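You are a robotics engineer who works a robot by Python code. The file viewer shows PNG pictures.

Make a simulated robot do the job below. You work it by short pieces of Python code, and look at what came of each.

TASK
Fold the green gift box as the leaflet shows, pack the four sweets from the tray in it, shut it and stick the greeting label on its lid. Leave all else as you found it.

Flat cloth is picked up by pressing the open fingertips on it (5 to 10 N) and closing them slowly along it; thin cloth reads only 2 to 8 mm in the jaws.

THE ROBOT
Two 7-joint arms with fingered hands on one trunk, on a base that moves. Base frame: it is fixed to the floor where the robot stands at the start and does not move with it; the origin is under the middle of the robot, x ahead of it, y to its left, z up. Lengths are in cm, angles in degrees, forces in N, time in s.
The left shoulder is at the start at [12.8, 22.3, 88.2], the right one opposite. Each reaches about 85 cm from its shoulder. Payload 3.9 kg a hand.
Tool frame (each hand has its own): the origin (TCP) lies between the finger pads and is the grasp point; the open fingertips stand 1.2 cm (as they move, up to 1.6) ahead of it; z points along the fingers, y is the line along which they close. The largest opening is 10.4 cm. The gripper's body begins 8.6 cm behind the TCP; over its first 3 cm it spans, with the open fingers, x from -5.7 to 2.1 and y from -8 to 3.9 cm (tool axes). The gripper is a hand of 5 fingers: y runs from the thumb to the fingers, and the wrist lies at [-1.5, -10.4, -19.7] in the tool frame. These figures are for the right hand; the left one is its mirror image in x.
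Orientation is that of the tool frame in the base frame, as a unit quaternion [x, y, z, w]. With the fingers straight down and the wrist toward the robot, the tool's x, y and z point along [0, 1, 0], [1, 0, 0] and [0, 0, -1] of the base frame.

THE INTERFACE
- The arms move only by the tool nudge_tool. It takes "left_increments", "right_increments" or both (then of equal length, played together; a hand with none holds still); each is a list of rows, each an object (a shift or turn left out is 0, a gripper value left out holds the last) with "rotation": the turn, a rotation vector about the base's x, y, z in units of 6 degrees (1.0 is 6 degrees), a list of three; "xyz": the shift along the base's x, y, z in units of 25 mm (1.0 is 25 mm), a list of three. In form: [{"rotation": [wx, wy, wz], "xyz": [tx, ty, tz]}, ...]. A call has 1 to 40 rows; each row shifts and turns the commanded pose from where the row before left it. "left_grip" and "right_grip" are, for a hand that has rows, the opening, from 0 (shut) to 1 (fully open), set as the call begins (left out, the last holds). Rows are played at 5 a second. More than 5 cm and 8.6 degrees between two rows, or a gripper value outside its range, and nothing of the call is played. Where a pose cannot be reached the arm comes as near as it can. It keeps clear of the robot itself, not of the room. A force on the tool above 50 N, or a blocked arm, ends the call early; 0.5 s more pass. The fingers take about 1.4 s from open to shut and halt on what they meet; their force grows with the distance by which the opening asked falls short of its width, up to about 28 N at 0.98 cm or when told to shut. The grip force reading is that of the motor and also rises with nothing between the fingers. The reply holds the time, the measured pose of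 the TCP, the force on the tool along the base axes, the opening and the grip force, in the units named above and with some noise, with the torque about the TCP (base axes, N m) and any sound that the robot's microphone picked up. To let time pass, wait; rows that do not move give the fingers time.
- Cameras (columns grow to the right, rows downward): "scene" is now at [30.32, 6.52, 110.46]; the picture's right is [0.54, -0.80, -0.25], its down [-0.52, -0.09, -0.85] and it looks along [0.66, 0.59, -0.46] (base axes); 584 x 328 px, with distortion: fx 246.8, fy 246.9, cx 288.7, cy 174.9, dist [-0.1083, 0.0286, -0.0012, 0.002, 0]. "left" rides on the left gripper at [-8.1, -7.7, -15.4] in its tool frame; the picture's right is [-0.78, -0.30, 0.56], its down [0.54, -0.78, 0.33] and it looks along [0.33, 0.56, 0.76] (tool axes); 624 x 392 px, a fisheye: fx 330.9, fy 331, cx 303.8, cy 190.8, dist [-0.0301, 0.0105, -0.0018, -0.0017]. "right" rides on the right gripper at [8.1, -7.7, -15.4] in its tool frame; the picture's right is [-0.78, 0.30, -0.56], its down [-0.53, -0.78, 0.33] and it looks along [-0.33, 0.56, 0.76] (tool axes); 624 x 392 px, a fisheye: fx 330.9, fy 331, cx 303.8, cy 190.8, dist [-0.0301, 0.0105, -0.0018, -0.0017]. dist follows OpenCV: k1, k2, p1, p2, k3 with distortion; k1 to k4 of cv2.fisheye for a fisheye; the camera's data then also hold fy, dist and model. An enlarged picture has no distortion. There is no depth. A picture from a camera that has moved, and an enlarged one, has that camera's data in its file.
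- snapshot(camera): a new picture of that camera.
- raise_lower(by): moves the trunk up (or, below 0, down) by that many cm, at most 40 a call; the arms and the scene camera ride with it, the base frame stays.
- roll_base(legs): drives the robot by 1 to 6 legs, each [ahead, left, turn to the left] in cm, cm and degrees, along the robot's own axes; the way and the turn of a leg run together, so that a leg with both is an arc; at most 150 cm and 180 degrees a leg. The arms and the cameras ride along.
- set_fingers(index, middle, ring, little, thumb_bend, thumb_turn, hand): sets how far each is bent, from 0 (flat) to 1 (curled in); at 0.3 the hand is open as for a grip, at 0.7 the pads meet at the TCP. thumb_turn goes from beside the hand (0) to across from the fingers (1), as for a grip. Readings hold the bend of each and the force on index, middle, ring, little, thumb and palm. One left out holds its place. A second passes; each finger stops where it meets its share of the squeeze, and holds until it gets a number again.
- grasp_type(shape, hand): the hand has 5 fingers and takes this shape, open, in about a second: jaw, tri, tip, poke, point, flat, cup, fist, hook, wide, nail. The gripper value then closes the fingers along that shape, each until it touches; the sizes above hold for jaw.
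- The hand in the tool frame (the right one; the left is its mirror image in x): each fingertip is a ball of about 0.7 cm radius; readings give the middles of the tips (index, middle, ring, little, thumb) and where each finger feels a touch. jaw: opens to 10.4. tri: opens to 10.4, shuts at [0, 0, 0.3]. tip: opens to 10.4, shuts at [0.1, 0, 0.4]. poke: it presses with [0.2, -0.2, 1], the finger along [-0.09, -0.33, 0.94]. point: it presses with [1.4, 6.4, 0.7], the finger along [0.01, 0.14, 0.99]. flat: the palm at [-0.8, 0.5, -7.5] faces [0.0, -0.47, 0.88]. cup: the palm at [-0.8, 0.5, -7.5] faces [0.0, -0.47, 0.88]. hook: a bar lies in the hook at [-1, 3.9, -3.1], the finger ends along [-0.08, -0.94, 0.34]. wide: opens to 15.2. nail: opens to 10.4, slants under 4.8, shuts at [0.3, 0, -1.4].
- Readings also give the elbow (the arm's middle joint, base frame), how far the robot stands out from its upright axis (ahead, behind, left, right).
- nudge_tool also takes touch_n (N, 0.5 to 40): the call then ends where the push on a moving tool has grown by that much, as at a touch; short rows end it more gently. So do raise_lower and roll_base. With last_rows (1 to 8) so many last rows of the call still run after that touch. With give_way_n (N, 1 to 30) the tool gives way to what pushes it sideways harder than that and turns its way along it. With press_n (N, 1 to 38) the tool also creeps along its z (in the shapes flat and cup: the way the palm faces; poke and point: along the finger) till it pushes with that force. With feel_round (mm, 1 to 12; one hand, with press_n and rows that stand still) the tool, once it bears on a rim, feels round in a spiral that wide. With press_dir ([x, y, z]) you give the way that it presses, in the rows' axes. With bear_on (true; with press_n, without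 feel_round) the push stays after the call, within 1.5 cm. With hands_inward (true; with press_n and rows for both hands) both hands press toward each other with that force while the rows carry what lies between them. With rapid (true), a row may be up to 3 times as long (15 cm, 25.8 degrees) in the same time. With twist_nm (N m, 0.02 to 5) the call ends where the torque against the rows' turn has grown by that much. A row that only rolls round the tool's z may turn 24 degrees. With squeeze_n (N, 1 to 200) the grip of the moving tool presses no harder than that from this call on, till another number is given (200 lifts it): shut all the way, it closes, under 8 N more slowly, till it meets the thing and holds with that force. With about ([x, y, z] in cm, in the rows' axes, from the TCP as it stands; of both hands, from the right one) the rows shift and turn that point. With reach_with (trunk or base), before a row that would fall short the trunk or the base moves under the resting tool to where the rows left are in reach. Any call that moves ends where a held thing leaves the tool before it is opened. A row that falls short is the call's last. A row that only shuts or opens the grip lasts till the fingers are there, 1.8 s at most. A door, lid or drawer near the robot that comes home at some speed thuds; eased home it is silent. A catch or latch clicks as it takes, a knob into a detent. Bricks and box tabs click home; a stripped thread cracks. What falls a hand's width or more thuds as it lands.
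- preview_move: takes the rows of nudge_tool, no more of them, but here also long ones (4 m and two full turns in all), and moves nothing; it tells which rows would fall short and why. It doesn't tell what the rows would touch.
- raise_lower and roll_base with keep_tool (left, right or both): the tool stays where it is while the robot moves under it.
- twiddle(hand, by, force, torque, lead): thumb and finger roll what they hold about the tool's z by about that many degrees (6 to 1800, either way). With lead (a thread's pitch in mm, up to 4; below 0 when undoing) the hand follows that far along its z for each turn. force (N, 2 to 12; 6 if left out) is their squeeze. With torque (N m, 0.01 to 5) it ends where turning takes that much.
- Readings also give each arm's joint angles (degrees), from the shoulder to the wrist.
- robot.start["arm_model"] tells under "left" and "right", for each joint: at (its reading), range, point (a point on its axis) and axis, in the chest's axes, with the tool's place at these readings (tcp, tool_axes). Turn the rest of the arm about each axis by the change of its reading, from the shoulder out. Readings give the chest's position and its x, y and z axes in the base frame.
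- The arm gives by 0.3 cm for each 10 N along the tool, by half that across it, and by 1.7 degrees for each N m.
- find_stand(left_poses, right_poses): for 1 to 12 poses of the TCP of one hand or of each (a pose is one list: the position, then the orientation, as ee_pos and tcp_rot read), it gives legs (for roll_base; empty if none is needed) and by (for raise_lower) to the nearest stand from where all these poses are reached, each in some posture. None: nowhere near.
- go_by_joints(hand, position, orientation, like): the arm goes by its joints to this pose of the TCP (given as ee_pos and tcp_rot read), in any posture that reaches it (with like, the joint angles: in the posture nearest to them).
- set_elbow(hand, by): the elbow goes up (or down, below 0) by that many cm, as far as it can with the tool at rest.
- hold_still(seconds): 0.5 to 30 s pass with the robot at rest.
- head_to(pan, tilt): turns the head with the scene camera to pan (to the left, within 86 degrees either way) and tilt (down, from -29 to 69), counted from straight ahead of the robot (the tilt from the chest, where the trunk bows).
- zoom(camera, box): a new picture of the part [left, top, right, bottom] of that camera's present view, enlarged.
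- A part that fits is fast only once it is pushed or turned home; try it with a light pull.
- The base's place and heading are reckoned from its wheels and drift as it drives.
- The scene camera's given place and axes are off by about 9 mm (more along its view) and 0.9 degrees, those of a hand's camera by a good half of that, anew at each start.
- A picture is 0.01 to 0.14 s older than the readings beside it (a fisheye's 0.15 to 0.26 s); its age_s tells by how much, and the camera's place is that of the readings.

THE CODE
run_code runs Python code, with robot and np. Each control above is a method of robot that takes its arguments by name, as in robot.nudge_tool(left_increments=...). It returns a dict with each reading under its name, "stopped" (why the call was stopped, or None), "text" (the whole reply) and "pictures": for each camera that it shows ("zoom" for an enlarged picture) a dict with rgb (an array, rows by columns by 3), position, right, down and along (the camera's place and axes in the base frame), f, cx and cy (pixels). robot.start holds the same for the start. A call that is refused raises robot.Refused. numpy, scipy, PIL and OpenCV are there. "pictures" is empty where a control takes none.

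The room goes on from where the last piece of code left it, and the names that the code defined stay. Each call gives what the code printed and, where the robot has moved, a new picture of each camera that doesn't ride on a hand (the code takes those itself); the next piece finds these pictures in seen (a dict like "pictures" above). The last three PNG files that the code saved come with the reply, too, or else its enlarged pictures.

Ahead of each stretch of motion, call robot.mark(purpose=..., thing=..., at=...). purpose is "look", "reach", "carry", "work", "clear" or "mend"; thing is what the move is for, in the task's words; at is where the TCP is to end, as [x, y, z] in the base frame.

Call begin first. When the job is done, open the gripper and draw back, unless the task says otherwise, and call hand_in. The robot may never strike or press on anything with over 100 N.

Request:
begin()

```text
The code runs in /workdir/runs/start0.
t: 0.0
left_ee_pos: [44.34, 40.9, 105.8]
left_tcp_rot: [0.707, 0.707, -0.002, 0.0]
left_force: [-0.6, -0.2, -0.1]
left_moment: [0.02, 0.0, -0.02]
left_gripper_width: 10.36
left_finger_force: 0.0
left_shape: jaw
left_bend: [0.3, 0.3, 0.3, 0.3, 0.3, 0.97]
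left_finger forces: [0.1, 0.0, 0.0, 0.1, 0.0, 0.0]
left_fingertips: [[-0.62, 5.83, 0.29], [1.04, 5.94, 0.38], [2.8, 6.02, -0.01], [4.3, 5.71, -1.9], [-0.05, -5.96, 0.15]]
left_joint angles: [167.0, 68.4, -78.8, 91.2, 96.6, -115.0, 24.8]
left_elbow: [20.95, 51.79, 99.58]
right_ee_pos: [43.62, 1.62, 107.17]
right_tcp_rot: [0.708, 0.707, -0.002, 0.001]
right_force: [0.3, 0.0, 0.6]
right_moment: [0.0, 0.01, -0.03]
right_gripper_width: 10.38
right_finger_force: 0.1
right_shape: jaw
right_bend: [0.3, 0.3, 0.3, 0.3, 0.3, 0.97]
right_finger forces: [0.0, 0.1, 0.0, 0.0, 0.0, 0.0]
right_fingertips: [[0.63, 5.85, 0.35], [-1.16, 5.91, 0.38], [-2.84, 5.92, 0.0], [-4.3, 5.72, -1.91], [-0.07, -5.89, 0.22]]
right_joint angles: [160.1, 10.8, -66.6, 86.7, -82.7, 115.1, -100.8]
right_elbow: [35.23, -26.63, 111.75]
trunk travel left (down, up): [-4.0, 35.2]
robot x, y, heading: [0.02, 0.08, -0.0]
stands out: [52.0, 45.9, 58.8, 33.5]
chest position: [9.35, 0.2, 90.36]
chest axes: [[0.9062, -0.0008, -0.4229], [0.0, 1.0, -0.0019], [0.4229, 0.0018, 0.9062]]
head pan, tilt: [36.8, 8.1]
at 0 s; pictures: scene
```

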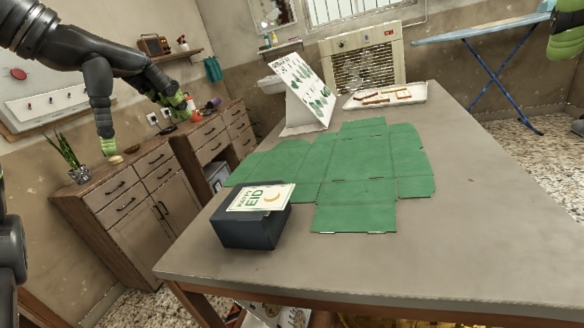

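```python
from PIL import Image
import json
print(robot.start.keys())
print({k:v for k,v in robot.start['pictures']['scene'].items() if k!='rgb'})
print(robot.start['arm_model'])
def sv(p,name): Image.fromarray(p['rgb']).save(name)
r=robot.zoom(camera='scene',box=[255,45,355,140]); sv(r['pictures']['zoom'],'z1.png'); print(r['pictures']['zoom']['rgb'].shape)
r=robot.zoom(camera='scene',box=[205,105,445,255]); sv(r['pictures']['zoom'],'z2.png')
r=robot.zoom(camera='scene',box=[335,70,435,120]); sv(r['pictures']['zoom'],'z3.png')
print({k:v for k,v in r['pictures']['zoom'].items() if k!='rgb'})
```

```text
dict_keys(['stopped', 'text', 't', 'left_ee_pos', 'left_tcp_rot', 'left_force', 'left_moment', 'left_gripper_width', 'left_finger_force', 'left_shape', 'left_bend', 'left_finger forces', 'left_fingertips', 'left_joint angles', 'left_elbow', 'right_ee_pos', 'right_tcp_rot', 'right_force', 'right_moment', 'right_gripper_width', 'right_finger_force', 'right_shape', 'right_bend', 'right_finger forces', 'right_fingertips', 'right_joint angles', 'right_elbow', 'trunk travel left (down, up)', 'robot x, y, heading', 'stands out', 'chest position', 'chest axes', 'head pan, tilt', 'pictures', 'arm_model'])
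{'position': array([ 30.32,   6.52, 110.46]), 'right': array([ 0.5431, -0.8009, -0.2519]), 'down': array([-0.5208, -0.086 , -0.8494]), 'along': array([ 0.6586,  0.5925, -0.4638]), 'f': 246.8, 'cx': 288.7, 'cy': 174.9, 'fy': 246.9, 'dist': array([-0.1083,  0.0286, -0.0012,  0.002 ,  0.    ]), 'model': 'radial', 'age_s': 0.092}
{'left': {'at': [167.03, 68.43, -78.78, 91.21, 96.59, -115.05, 24.76], 'range': [[-66.0, 170.0], [-23.0, 147.0], [-147.0, 147.0], [2.0, 144.0], [-164.0, 164.0], [-115.0, 115.0], [-172.0, 172.0]], 'point': [[3.96, 15.18, -0.5], [3.96, 22.14, -0.48], [4.75, 31.27, 3.06], [6.63, 51.86, 13.18], [6.9, 50.01, 22.88], [7.13, 42.15, 41.89], [11.99, 42.17, 39.31]], 'axis': [[0.0008, -1.0, -0.0018], [-0.9751, -0.0012, 0.2217], [-0.0808, -0.9294, -0.3602], [0.9966, -0.0707, -0.0412], [-0.0111, 0.3818, -0.9242], [-0.1949, -0.9073, -0.3725], [-0.8838, -0.0022, 0.4678]], 'slides': [False, False, False, False, False, False, False], 'tcp': [24.96, 40.71, 28.45], 'tool_axes': [[-0.0011, 1.0, 0.0026], [0.9055, -0.0001, 0.4243], [0.4243, 0.0028, -0.9055]]}, 'right': {'at': [160.12, 10.78, -66.64, 86.68, -82.65, 115.07, -100.77], 'range': [[-66.0, 170.0], [-23.0, 147.0], [-147.0, 147.0], [2.0, 144.0], [-164.0, 164.0], [-115.0, 115.0], [-172.0, 172.0]], 'point': [[3.99, -15.52, -0.55], [3.99, -22.47, -0.56], [7.25, -24.33, 8.52], [14.22, -26.85, 30.32], [12.05, -18.73, 35.52], [5.96, -0.46, 42.71], [10.82, -0.44, 40.14]], 'axis': [[0.0008, -1.0, -0.0018], [0.9414, 0.0014, -0.3374], [0.3316, -0.1885, 0.9244], [-0.8889, -0.3907, 0.2392], [-0.2964, 0.8886, 0.3501], [-0.4601, 0.1884, -0.8676], [0.8837, 0.0024, -0.4681]], 'slides': [False, False, False, False, False, False, False], 'tcp': [23.78, 1.1, 29.28], 'tool_axes': [[-0.0014, 1.0, 0.0024], [0.9057, 0.0002, 0.424], [0.424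, 0.0028, -0.9056]]}}
(327, 584, 3)
{'position': array([ 30.32,   6.52, 110.46]), 'right': array([ 0.5431, -0.8009, -0.2519]), 'down': array([-0.5208, -0.086 , -0.8494]), 'along': array([ 0.6586,  0.5925, -0.4638]), 'f': 1345.2, 'cx': -254.2, 'cy': 614.5, 'age_s': 0.092}
at 0 s; pictures: z1.png, z2.png, z3.png
```

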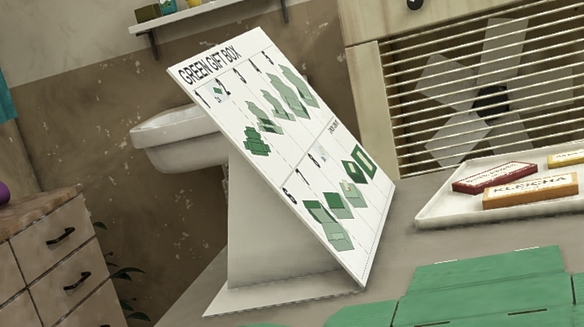

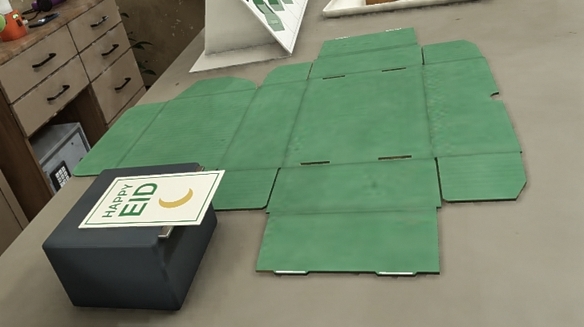

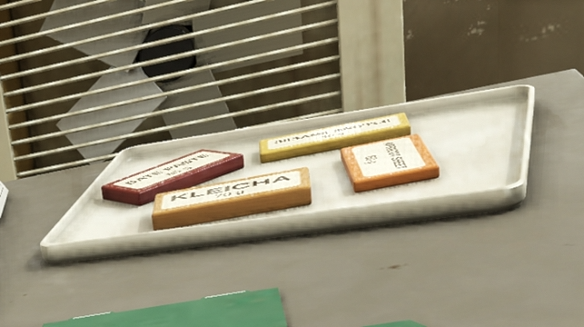

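```python
rl=robot.snapshot(camera='left'); sv(rl['pictures']['left'],'l.png')
rr=robot.snapshot(camera='right'); sv(rr['pictures']['right'],'r.png')
for p in (rl['pictures']['left'],rr['pictures']['right']): print({k:v for k,v in p.items() if k!='rgb'})
S0=robot.snapshot(camera='scene')['pictures']['scene']
Image.fromarray(S0['rgb']).resize((1752,984),Image.BICUBIC).save('s.png')
L0=rl['pictures']['left'];R0=rr['pictures']['right']
```

```text
{'position': array([ 36.66,  33.06, 121.24]), 'right': array([-0.2975, -0.7763, -0.5558]), 'down': array([-0.7766,  0.5353, -0.332 ]), 'along': array([ 0.5553,  0.3329, -0.7622]), 'f': 330.9, 'cx': 303.8, 'cy': 190.8, 'fy': 331.0, 'dist': array([-0.0301,  0.0105, -0.0018, -0.0017]), 'model': 'fisheye', 'age_s': 0.198}
{'position': array([ 36.06,   9.79, 122.68]), 'right': array([ 0.2976, -0.7758,  0.5564]), 'down': array([-0.7766, -0.5356, -0.3315]), 'along': array([ 0.5552, -0.3335, -0.7619]), 'f': 330.9, 'cx': 303.8, 'cy': 190.8, 'fy': 331.0, 'dist': array([-0.0301,  0.0105, -0.0018, -0.0017]), 'model': 'fisheye', 'age_s': 0.24}
at 0 s; pictures: l.png, r.png, s.png
```

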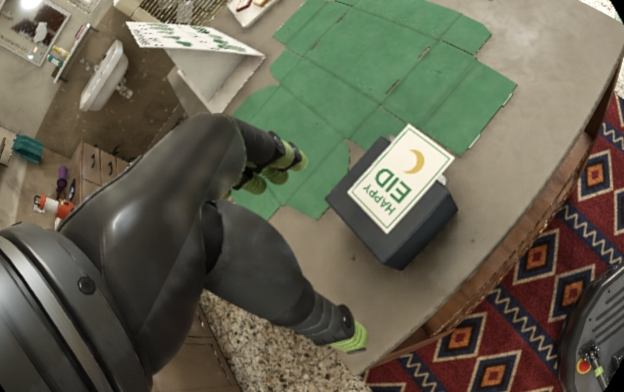

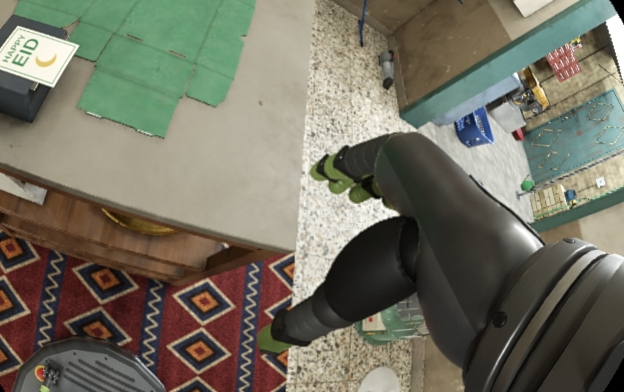

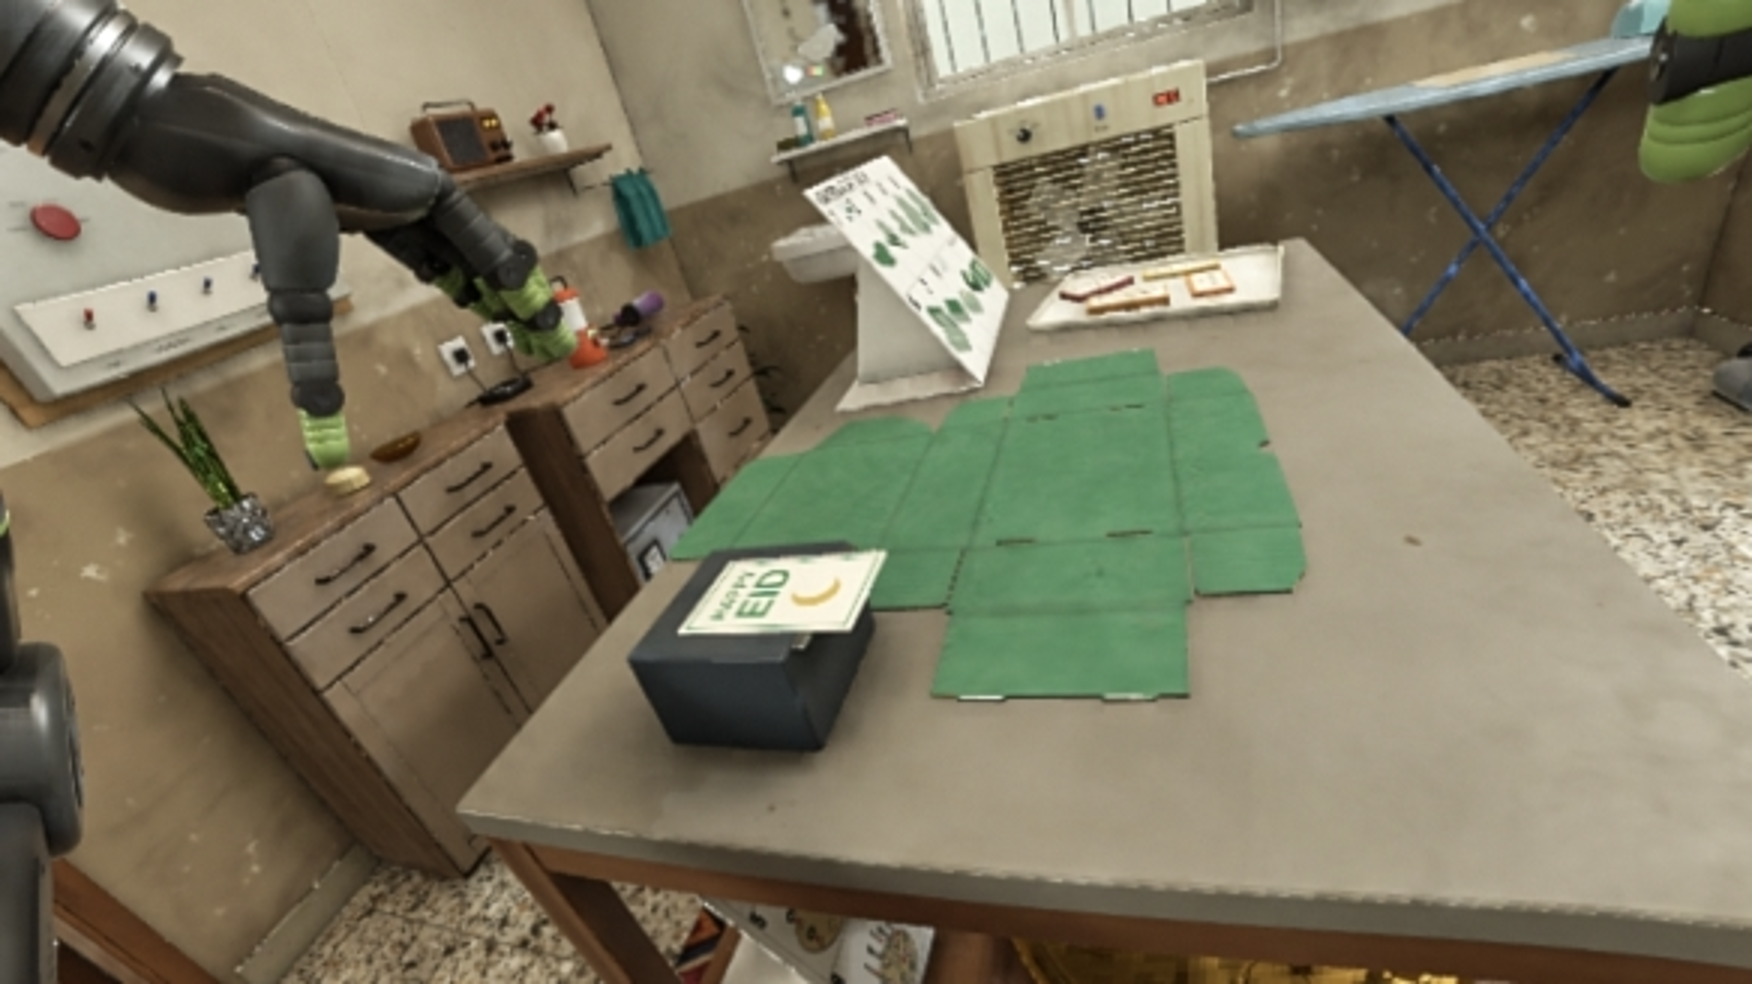

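```python
import cv2
from scipy.spatial.transform import Rotation as Rot
np.set_printoptions(precision=2,suppress=True,linewidth=160)
def camR(p): return np.array([p['right'],p['down'],p['along']],float)
def Kmat(p): return np.array([[p['f'],0,p['cx']],[0,p.get('fy',p['f']),p['cy']],[0,0,1.]])
def ray(p,u,v):
    pt=np.array([[[u,v]]],float); m=p.get('model')
    if m=='fisheye': n=cv2.fisheye.undistortPoints(pt,Kmat(p),np.array(p['dist'],float).reshape(4,1))[0,0]
    elif m=='radial': n=cv2.undistortPointsIter(pt,Kmat(p),np.array(p['dist'],float),None,None,(3,100,1e-9))[0,0]
    else: n=np.array([(u-p['cx'])/p['f'],(v-p['cy'])/p.get('fy',p['f'])])
    d=camR(p).T@np.array([n[0],n[1],1.]); return np.array(p['position'],float),d/np.linalg.norm(d)
def proj(p,X):
    X=np.atleast_2d(np.array(X,float)); c=(X-np.array(p['position']))@camR(p).T; m=p.get('model')
    fy=p.get('fy',p['f'])
    if m=='fisheye':
        r=np.hypot(c[:,0],c[:,1]); th=np.arctan2(r,c[:,2]); k=p['dist']
        td=th*(1+k[0]*th**2+k[1]*th**4+k[2]*th**6+k[3]*th**8); s=td/np.maximum(r,1e-9)
        x=c[:,0]*s;y=c[:,1]*s; bad=th>1.35
    else:
        z=np.maximum(c[:,2],1e-6); x=c[:,0]/z;y=c[:,1]/z; bad=c[:,2]<=0
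        if m=='radial':
            k1,k2,p1,p2,k3=p['dist']; r2=x*x+y*y; bad=bad|(r2>4); g=1+k1*r2+k2*r2**2+k3*r2**3
            x,y=x*g+2*p1*x*y+p2*(r2+2*x*x), y*g+p1*(r2+2*y*y)+2*p2*x*y
    uv=np.c_[x*p['f']+p['cx'],y*fy+p['cy']]; uv[bad]=-1e4; return uv
def onz(p,u,v,z):
    o,d=ray(p,u,v); return o+d*(z-o[2])/d[2]
def tri(obs):
    A=np.zeros((3,3));b=np.zeros(3);rs=[]
    for p,u,v in obs:
        o,d=ray(p,u,v); M=np.eye(3)-np.outer(d,d); A+=M;b+=M@o; rs.append((o,M))
    X=np.linalg.solve(A,b); return X,[round(float(np.linalg.norm(M@(X-o))),2) for o,M in rs]
from PIL import ImageDraw
def ortho(p,z,x0,x1,y0,y1,s=12,grid=5):
    # picture up = +x, picture left = +y
    H=int((x1-x0)*s);W=int((y1-y0)*s)
    xs=x1-(np.arange(H)+.5)/s; ys=y1-(np.arange(W)+.5)/s
    X,Y=np.meshgrid(xs,ys,indexing='ij'); uv=proj(p,np.c_[X.ravel(),Y.ravel(),np.full(X.size,z)]).astype(np.float32)
    im=cv2.remap(p['rgb'],uv[:,0].reshape(H,W),uv[:,1].reshape(H,W),cv2.INTER_CUBIC)
    im=Image.fromarray(im); d=ImageDraw.Draw(im,'RGBA')
    if grid:
        for x in np.arange(np.ceil(x0/grid)*grid,x1,grid):
            d.line([(0,(x1-x)*s),(W,(x1-x)*s)],fill=(255,255,0,70)); d.text((2,(x1-x)*s-11),'%g'%x,fill=(255,0,0,255))
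        for y in np.arange(np.ceil(y0/grid)*grid,y1,grid):
            d.line([((y1-y)*s,0),((y1-y)*s,H)],fill=(255,255,0,70)); d.text(((y1-y)*s+2,2),'%g'%y,fill=(255,0,0,255))
    return im
for nm,o in dict(A=[(S0,932/3-.33,696/3-.33),(L0,462,157),(R0,77,106)],B=[(S0,1189/3-.33,697/3-.33),(L0,518,85),(R0,164,138)],C=[(S0,1293/3-.33,592/3-.33),(L0,492,35),(R0,216,106)],
  lab1=[(S0,886/3-.33,550/3-.33),(L0,409,124),(R0,79,45)],lab2=[(S0,851/3-.33,631/3-.33),(L0,454,157),(R0,53,87)]).items():
    print(nm,tri(o),tri(o[1:]))
```

```text
A (array([55.68, 27.97, 81.43]), [0.35, 0.16, 0.34]) (array([55.6 , 27.87, 82.01]), [0.15, 0.15])
B (array([59.64, 14.57, 81.46]), [0.25, 0.14, 0.19]) (array([59.52, 14.6 , 81.89]), [0.06, 0.06])
C (array([69.57, 11.04, 81.65]), [0.26, 0.15, 0.23]) (array([69.3 , 11.14, 82.18]), [0.08, 0.08])
lab1 (array([59.61, 31.62, 88.5 ]), [0.3, 0.19, 0.11]) (array([59.68, 31.52, 88.62]), [0.03, 0.03])
lab2 (array([52.78, 29.58, 88.16]), [0.33, 0.26, 0.09]) (array([52.82, 29.47, 88.44]), [0.07, 0.07])
at 0 s; pictures: none, as the robot has not moved
```

```python
ortho(S0,81.5,35,135,-15,75,s=10).save('a.png')
ortho(L0,82.0,35,115,0,75,s=12).save('b.png')
ortho(R0,82.0,35,100,-15,50,s=12).save('c.png')
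```

```text
at 0 s; pictures: a.png, b.png, c.png
```

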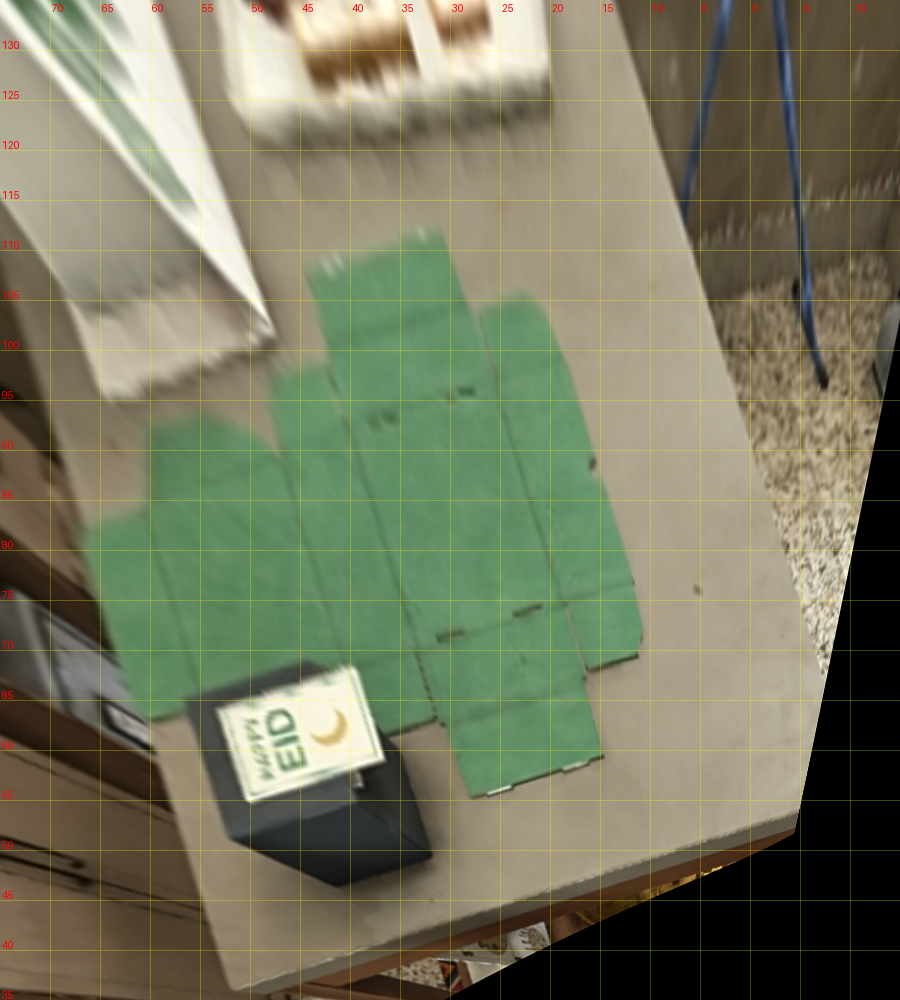

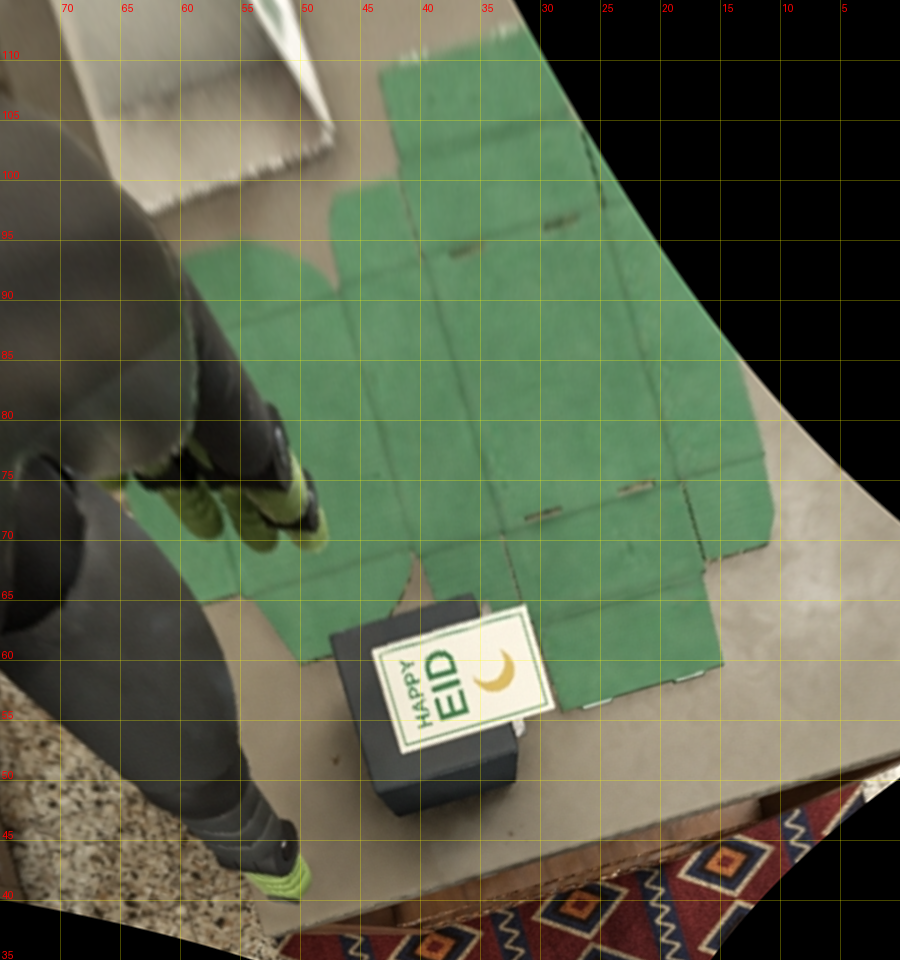

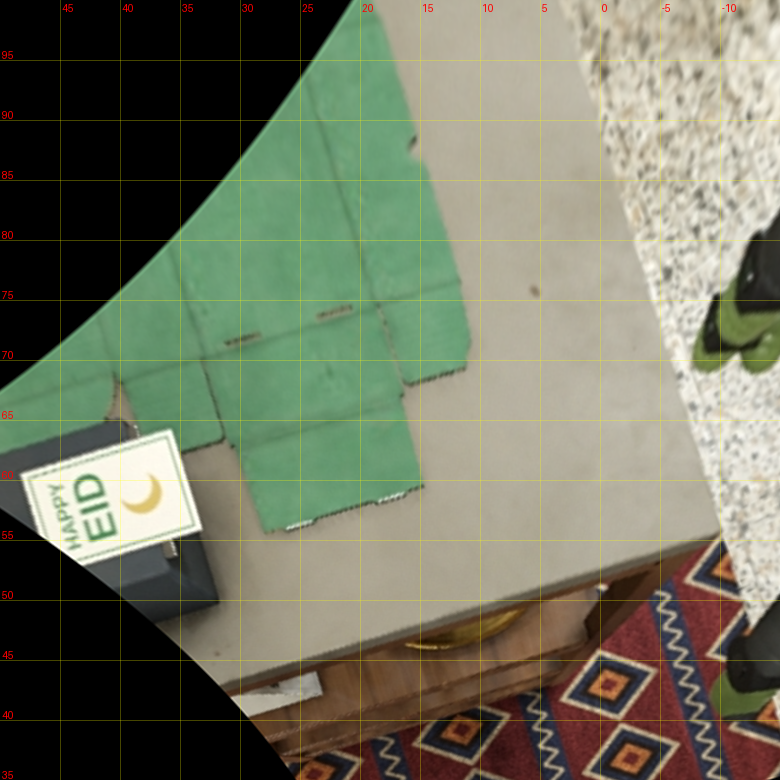

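```python
r=robot.zoom(camera='scene',box=[255,48,352,103]); Z1=r['pictures']['zoom']
r=robot.zoom(camera='scene',box=[262,82,359,137]); Z2=r['pictures']['zoom']
print(Z1['f'],Z2['f'])
# leaflet corners in scene
cs=dict(TL=(805,192),TR=(887,156),BR=(1010,290),BL=(982,386))
cl=dict(TL=(140,47),TR=(126,22),BL=(265,56))
P={}
for k in cl:
    P[k]=tri([(S0,cs[k][0]/3-.33,cs[k][1]/3-.33),(L0,)+cl[k]]); print(k,P[k])
def plane_img(p,O,U,V,W,H):
    a,b=np.meshgrid((np.arange(W)+.5)/W,(np.arange(H)+.5)/H); X=O+a.reshape(-1,1)*U+b.reshape(-1,1)*V
    uv=proj(p,X).astype(np.float32); return cv2.remap(p['rgb'],uv[:,0].reshape(H,W),uv[:,1].reshape(H,W),cv2.INTER_CUBIC)
def quad(p,src,W,H):
    pts=[]
    for (u,v) in src:
        o,d=ray(S0,u/3-.33,v/3-.33); pts.append(proj(p,o+100*d)[0])
    M=cv2.getPerspectiveTransform(np.float32(pts),np.float32([[20,20],[W-20,20],[W-20,H-20],[20,H-20]]))
    return cv2.warpPerspective(p['rgb'],M,(W,H),flags=cv2.INTER_CUBIC)
a=quad(Z1,[cs[k] for k in('TL','TR','BR','BL')],1200,850);b=quad(Z2,[cs[k] for k in('TL','TR','BR','BL')],1200,850)
Image.fromarray(np.where(a.sum(2,keepdims=True)>0,a,b)).save('a.png')
ortho(R0,0,-80,220,-200,100,s=3,grid=20).save('b.png')
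```

```text
1380.3 1420.0
TL (array([ 96.18,  60.36, 106.99]), [0.56, 0.56])
TR (array([131.88,  72.48, 107.37]), [0.89, 0.89])
BL (array([102.02,  47.24,  82.03]), [0.72, 0.72])
at 0 s; pictures: a.png, b.png
```

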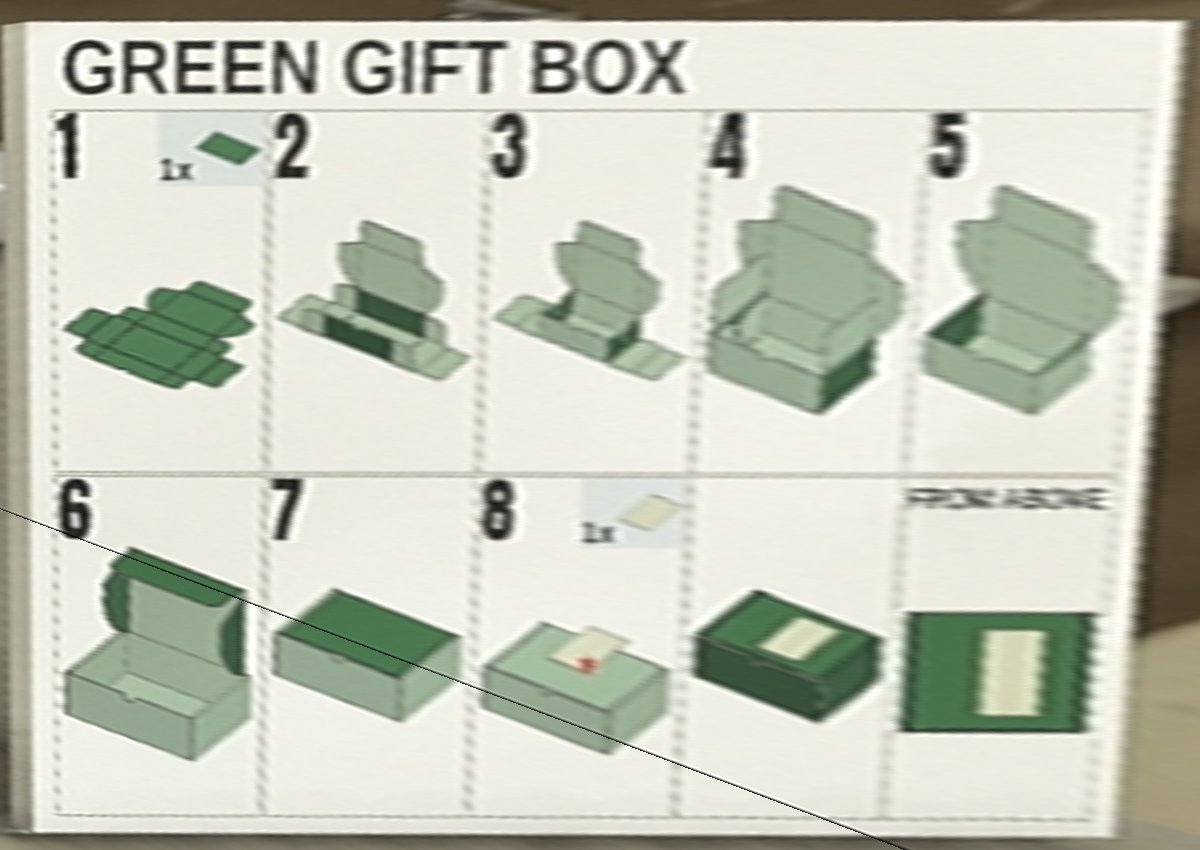

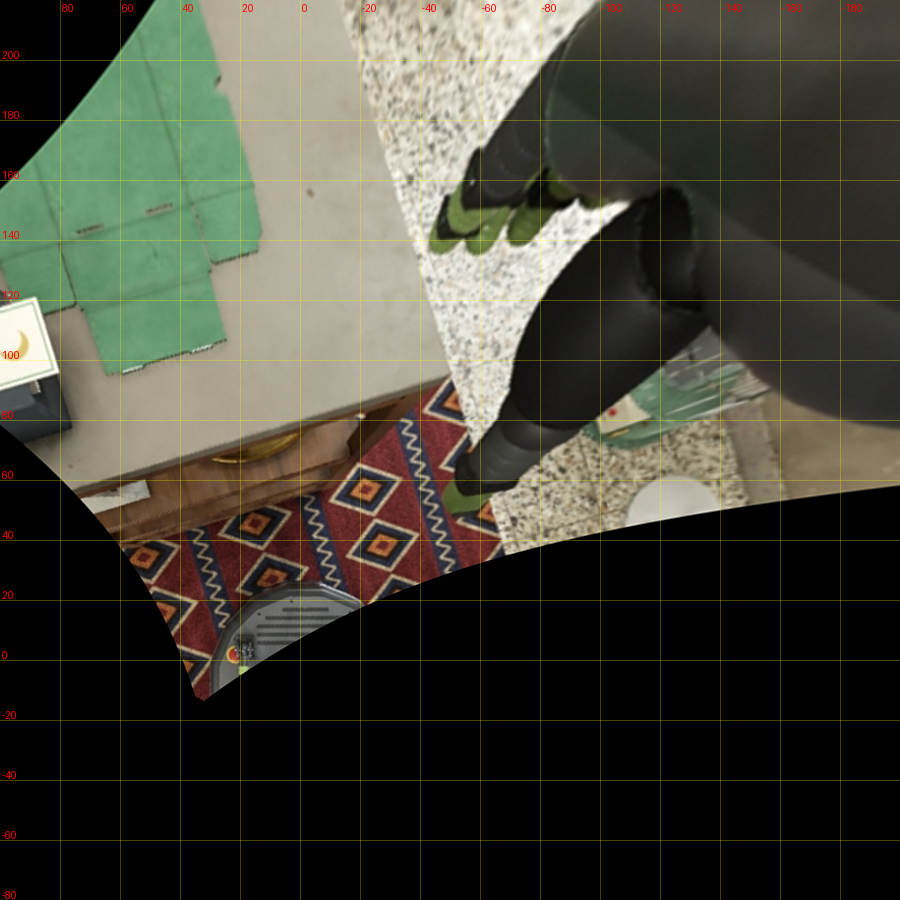

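```python
robot.mark(purpose='look',thing='floor on the way to the front of the table',at=robot.start['right_ee_pos'])
r=robot.head_to(pan=-30,tilt=22)
S1=robot.snapshot(camera='scene')['pictures']['scene']
print({k:v for k,v in S1.items() if k!='rgb'})
Image.fromarray(S1['rgb']).resize((1168,656),Image.BICUBIC).save('s.png')
ortho(S1,0,-60,240,-220,80,s=3,grid=20).save('b.png')
```

```text
{'position': array([ 29.8 ,  -5.05, 107.88]), 'right': array([-0.45, -0.86,  0.21]), 'down': array([-0.69,  0.19, -0.7 ]), 'along': array([ 0.57, -0.47, -0.68]), 'f': 246.8, 'cx': 288.7, 'cy': 174.9, 'fy': 246.9, 'dist': array([-0.11,  0.03, -0.  ,  0.  ,  0.  ]), 'model': 'radial', 'age_s': 0.101}
at 2 s; pictures: scene, s.png, b.png
```

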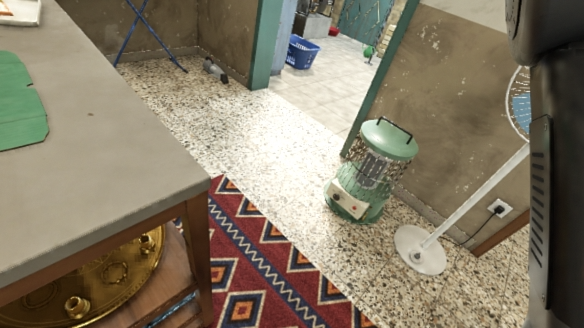

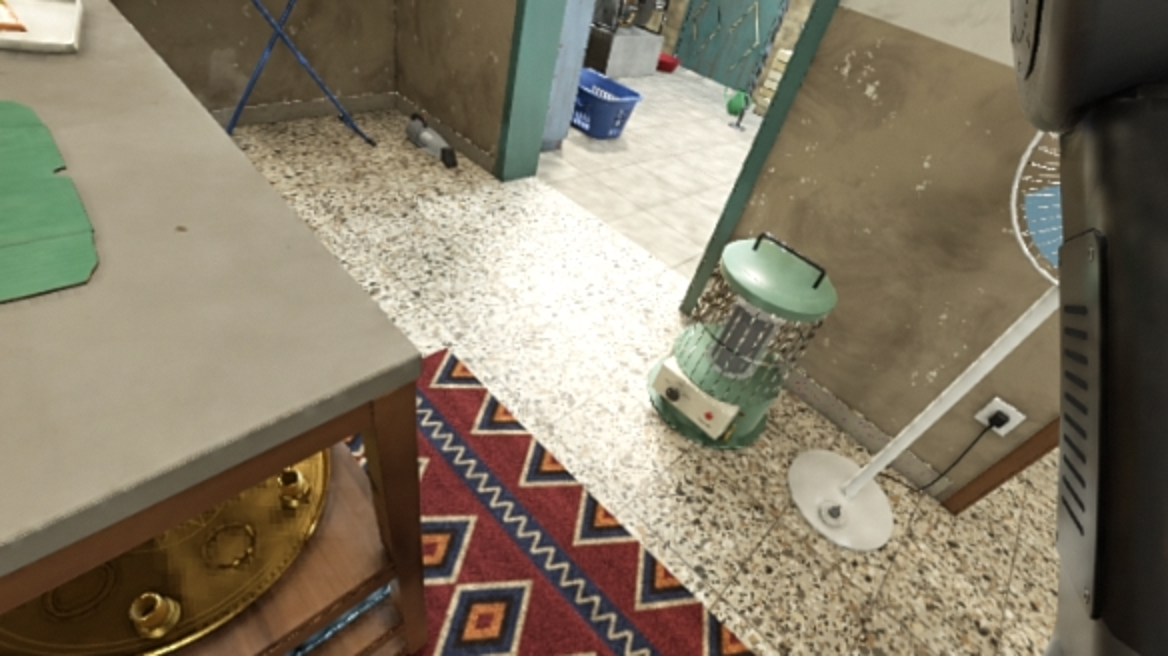

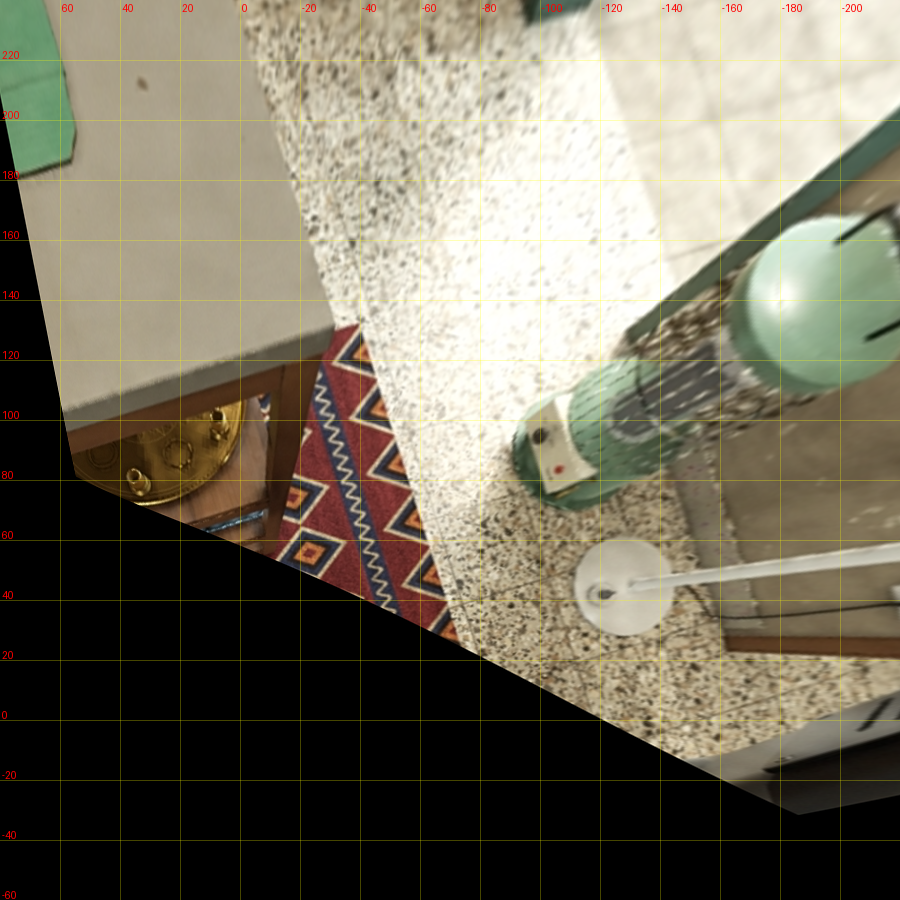

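```python
def zm(cam,box,name=None,scale=2):
    p=robot.zoom(camera=cam,box=[int(b) for b in box])['pictures']['zoom']
    if name: 
        im=Image.fromarray(p['rgb']); im.resize((int(im.width*scale),int(im.height*scale)),Image.BICUBIC).save(name)
    return p
za=zm('scene',[0,95,100,160],'a.png')
zb=zm('right',[65,75,185,150],'b.png')
zc=zm('left',[420,50,540,170],'c.png')
```

```text
at 2 s; pictures: a.png, b.png, c.png
```

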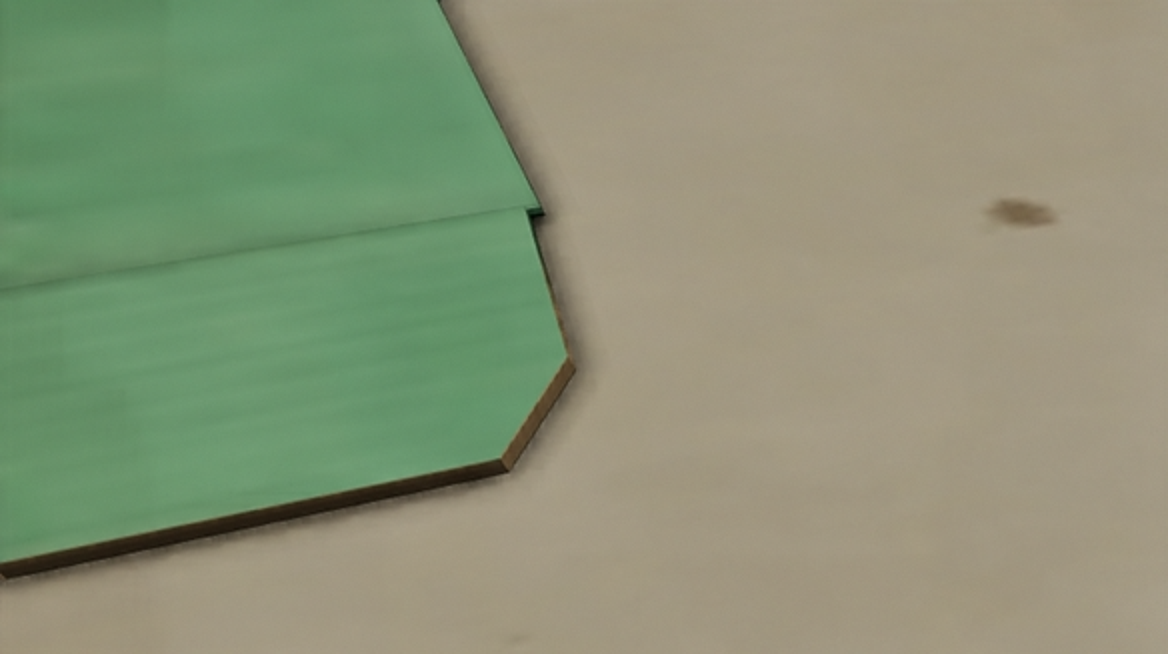

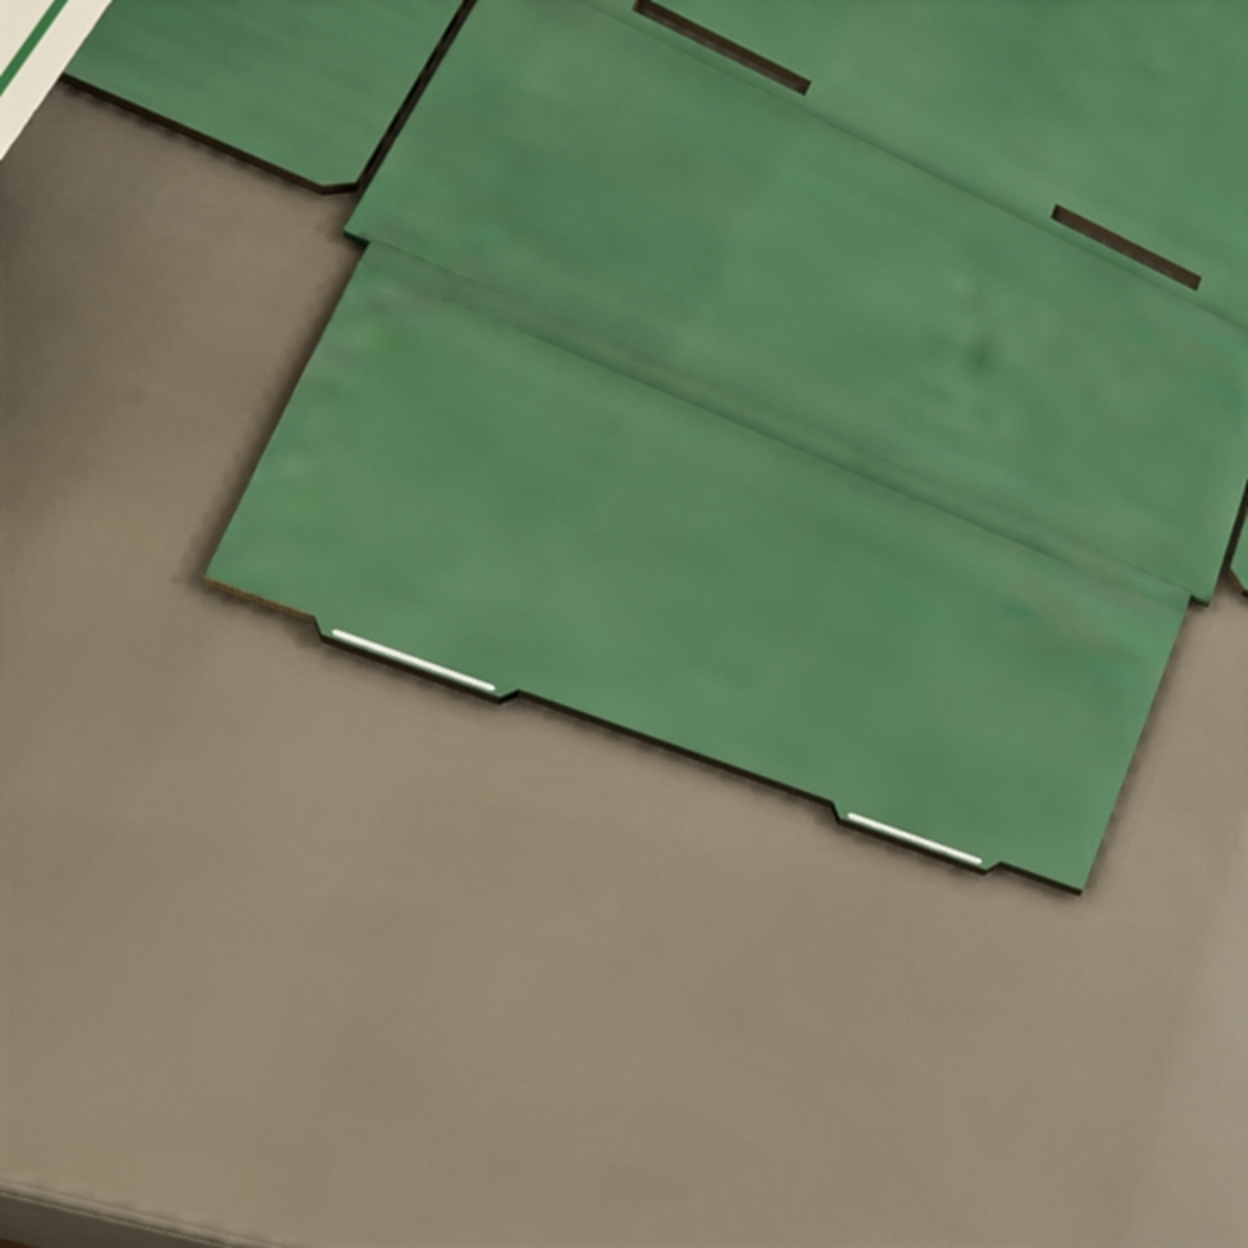

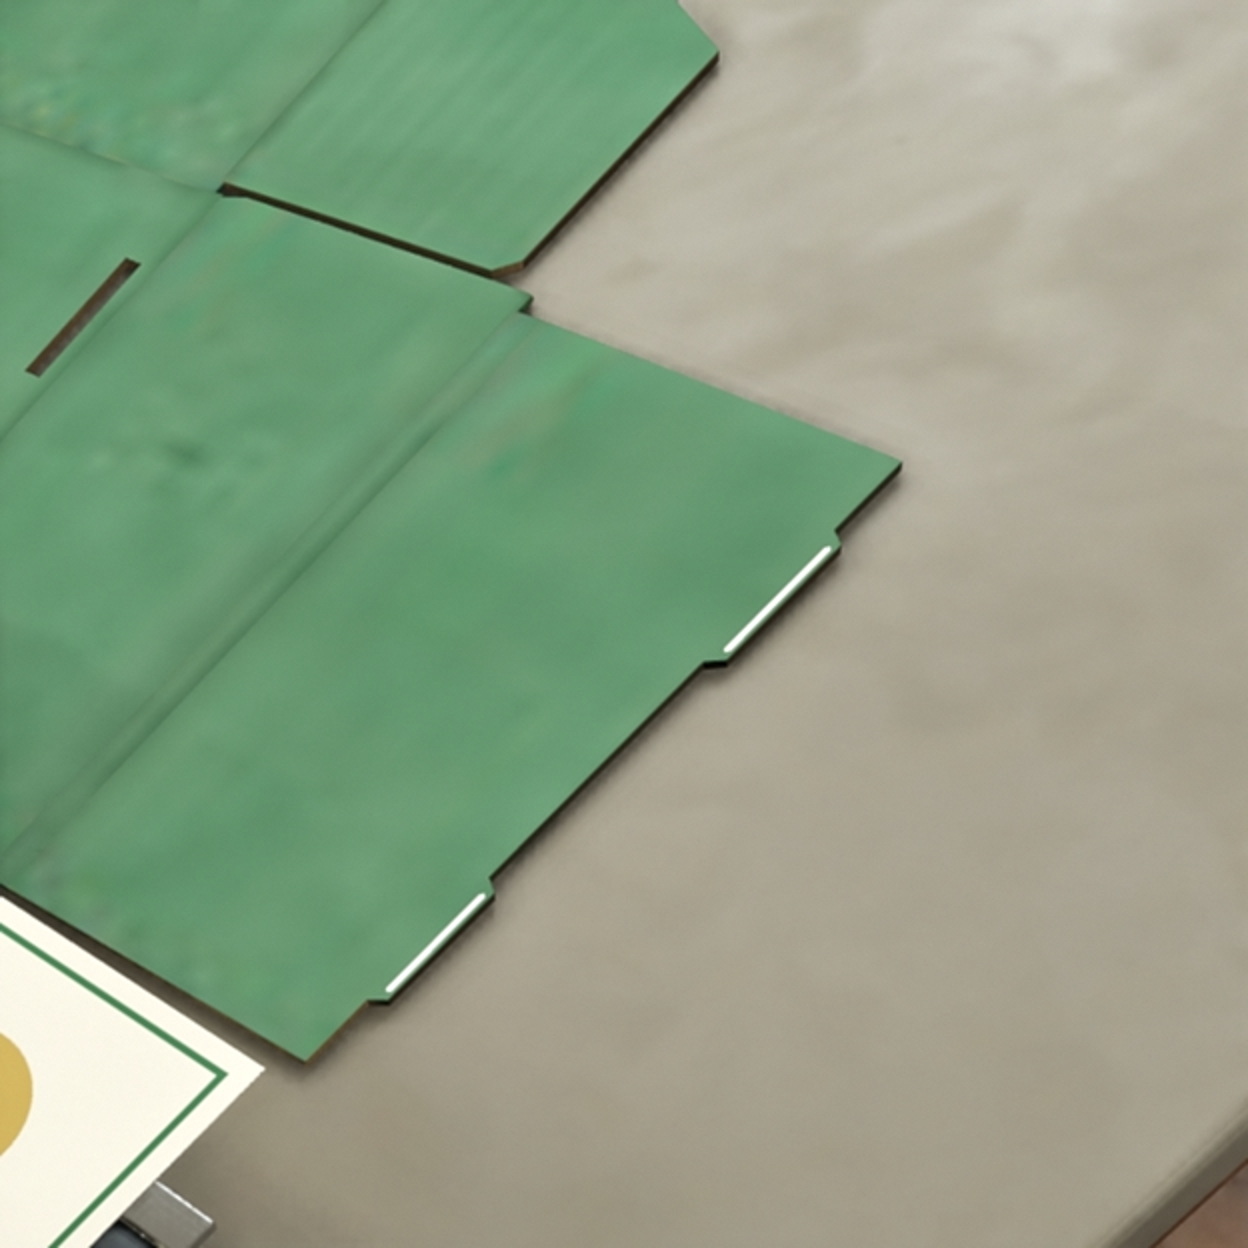

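```python
def T(obs,sc=2): return tri([(p,u/sc-.25,v/sc-.25) for p,u,v in obs])
pts=dict(inner_back=[(zb,205,576),(zc,305,1059)],inner_front=[(zb,1081,889),(zc,901,463)],
 wall_front=[(zb,1210,601),(zc,532,297)],slotF_a=[(zb,1201,279),(zc,128,258)],slotF_b=[(zb,1197,290),(zc,140,264)],slotF_c=[(zb,1056,205),(zc,25,371)],
 tabF=[(zb,986,868),(zc,839,545)],tabB=[(zb,323,634),(zc,387,999)])
for k,o in pts.items(): print(k,T(o))
zd=zm('right',[160,0,260,110],'a.png')
ze=zm('left',[400,0,510,70],'b.png')
zf=zm('left',[225,0,405,180],'c.png')
```

```text
inner_back (array([55.8 , 28.06, 81.52]), [0.02, 0.02])
inner_front (array([59.58, 14.61, 81.85]), [0.02, 0.02])
wall_front (array([67.23, 16.18, 81.95]), [0.03, 0.03])
slotF_a (array([74.53, 20.56, 82.1 ]), [0.12, 0.12])
slotF_b (array([74.21, 20.47, 82.06]), [0.11, 0.11])
slotF_c (array([73.77, 23.59, 82.  ]), [0.12, 0.12])
tabF (array([58.89, 16.15, 81.78]), [0.01, 0.01])
tabB (array([56.01, 26.33, 81.5 ]), [0.01, 0.01])
at 2 s; pictures: a.png, b.png, c.png
```

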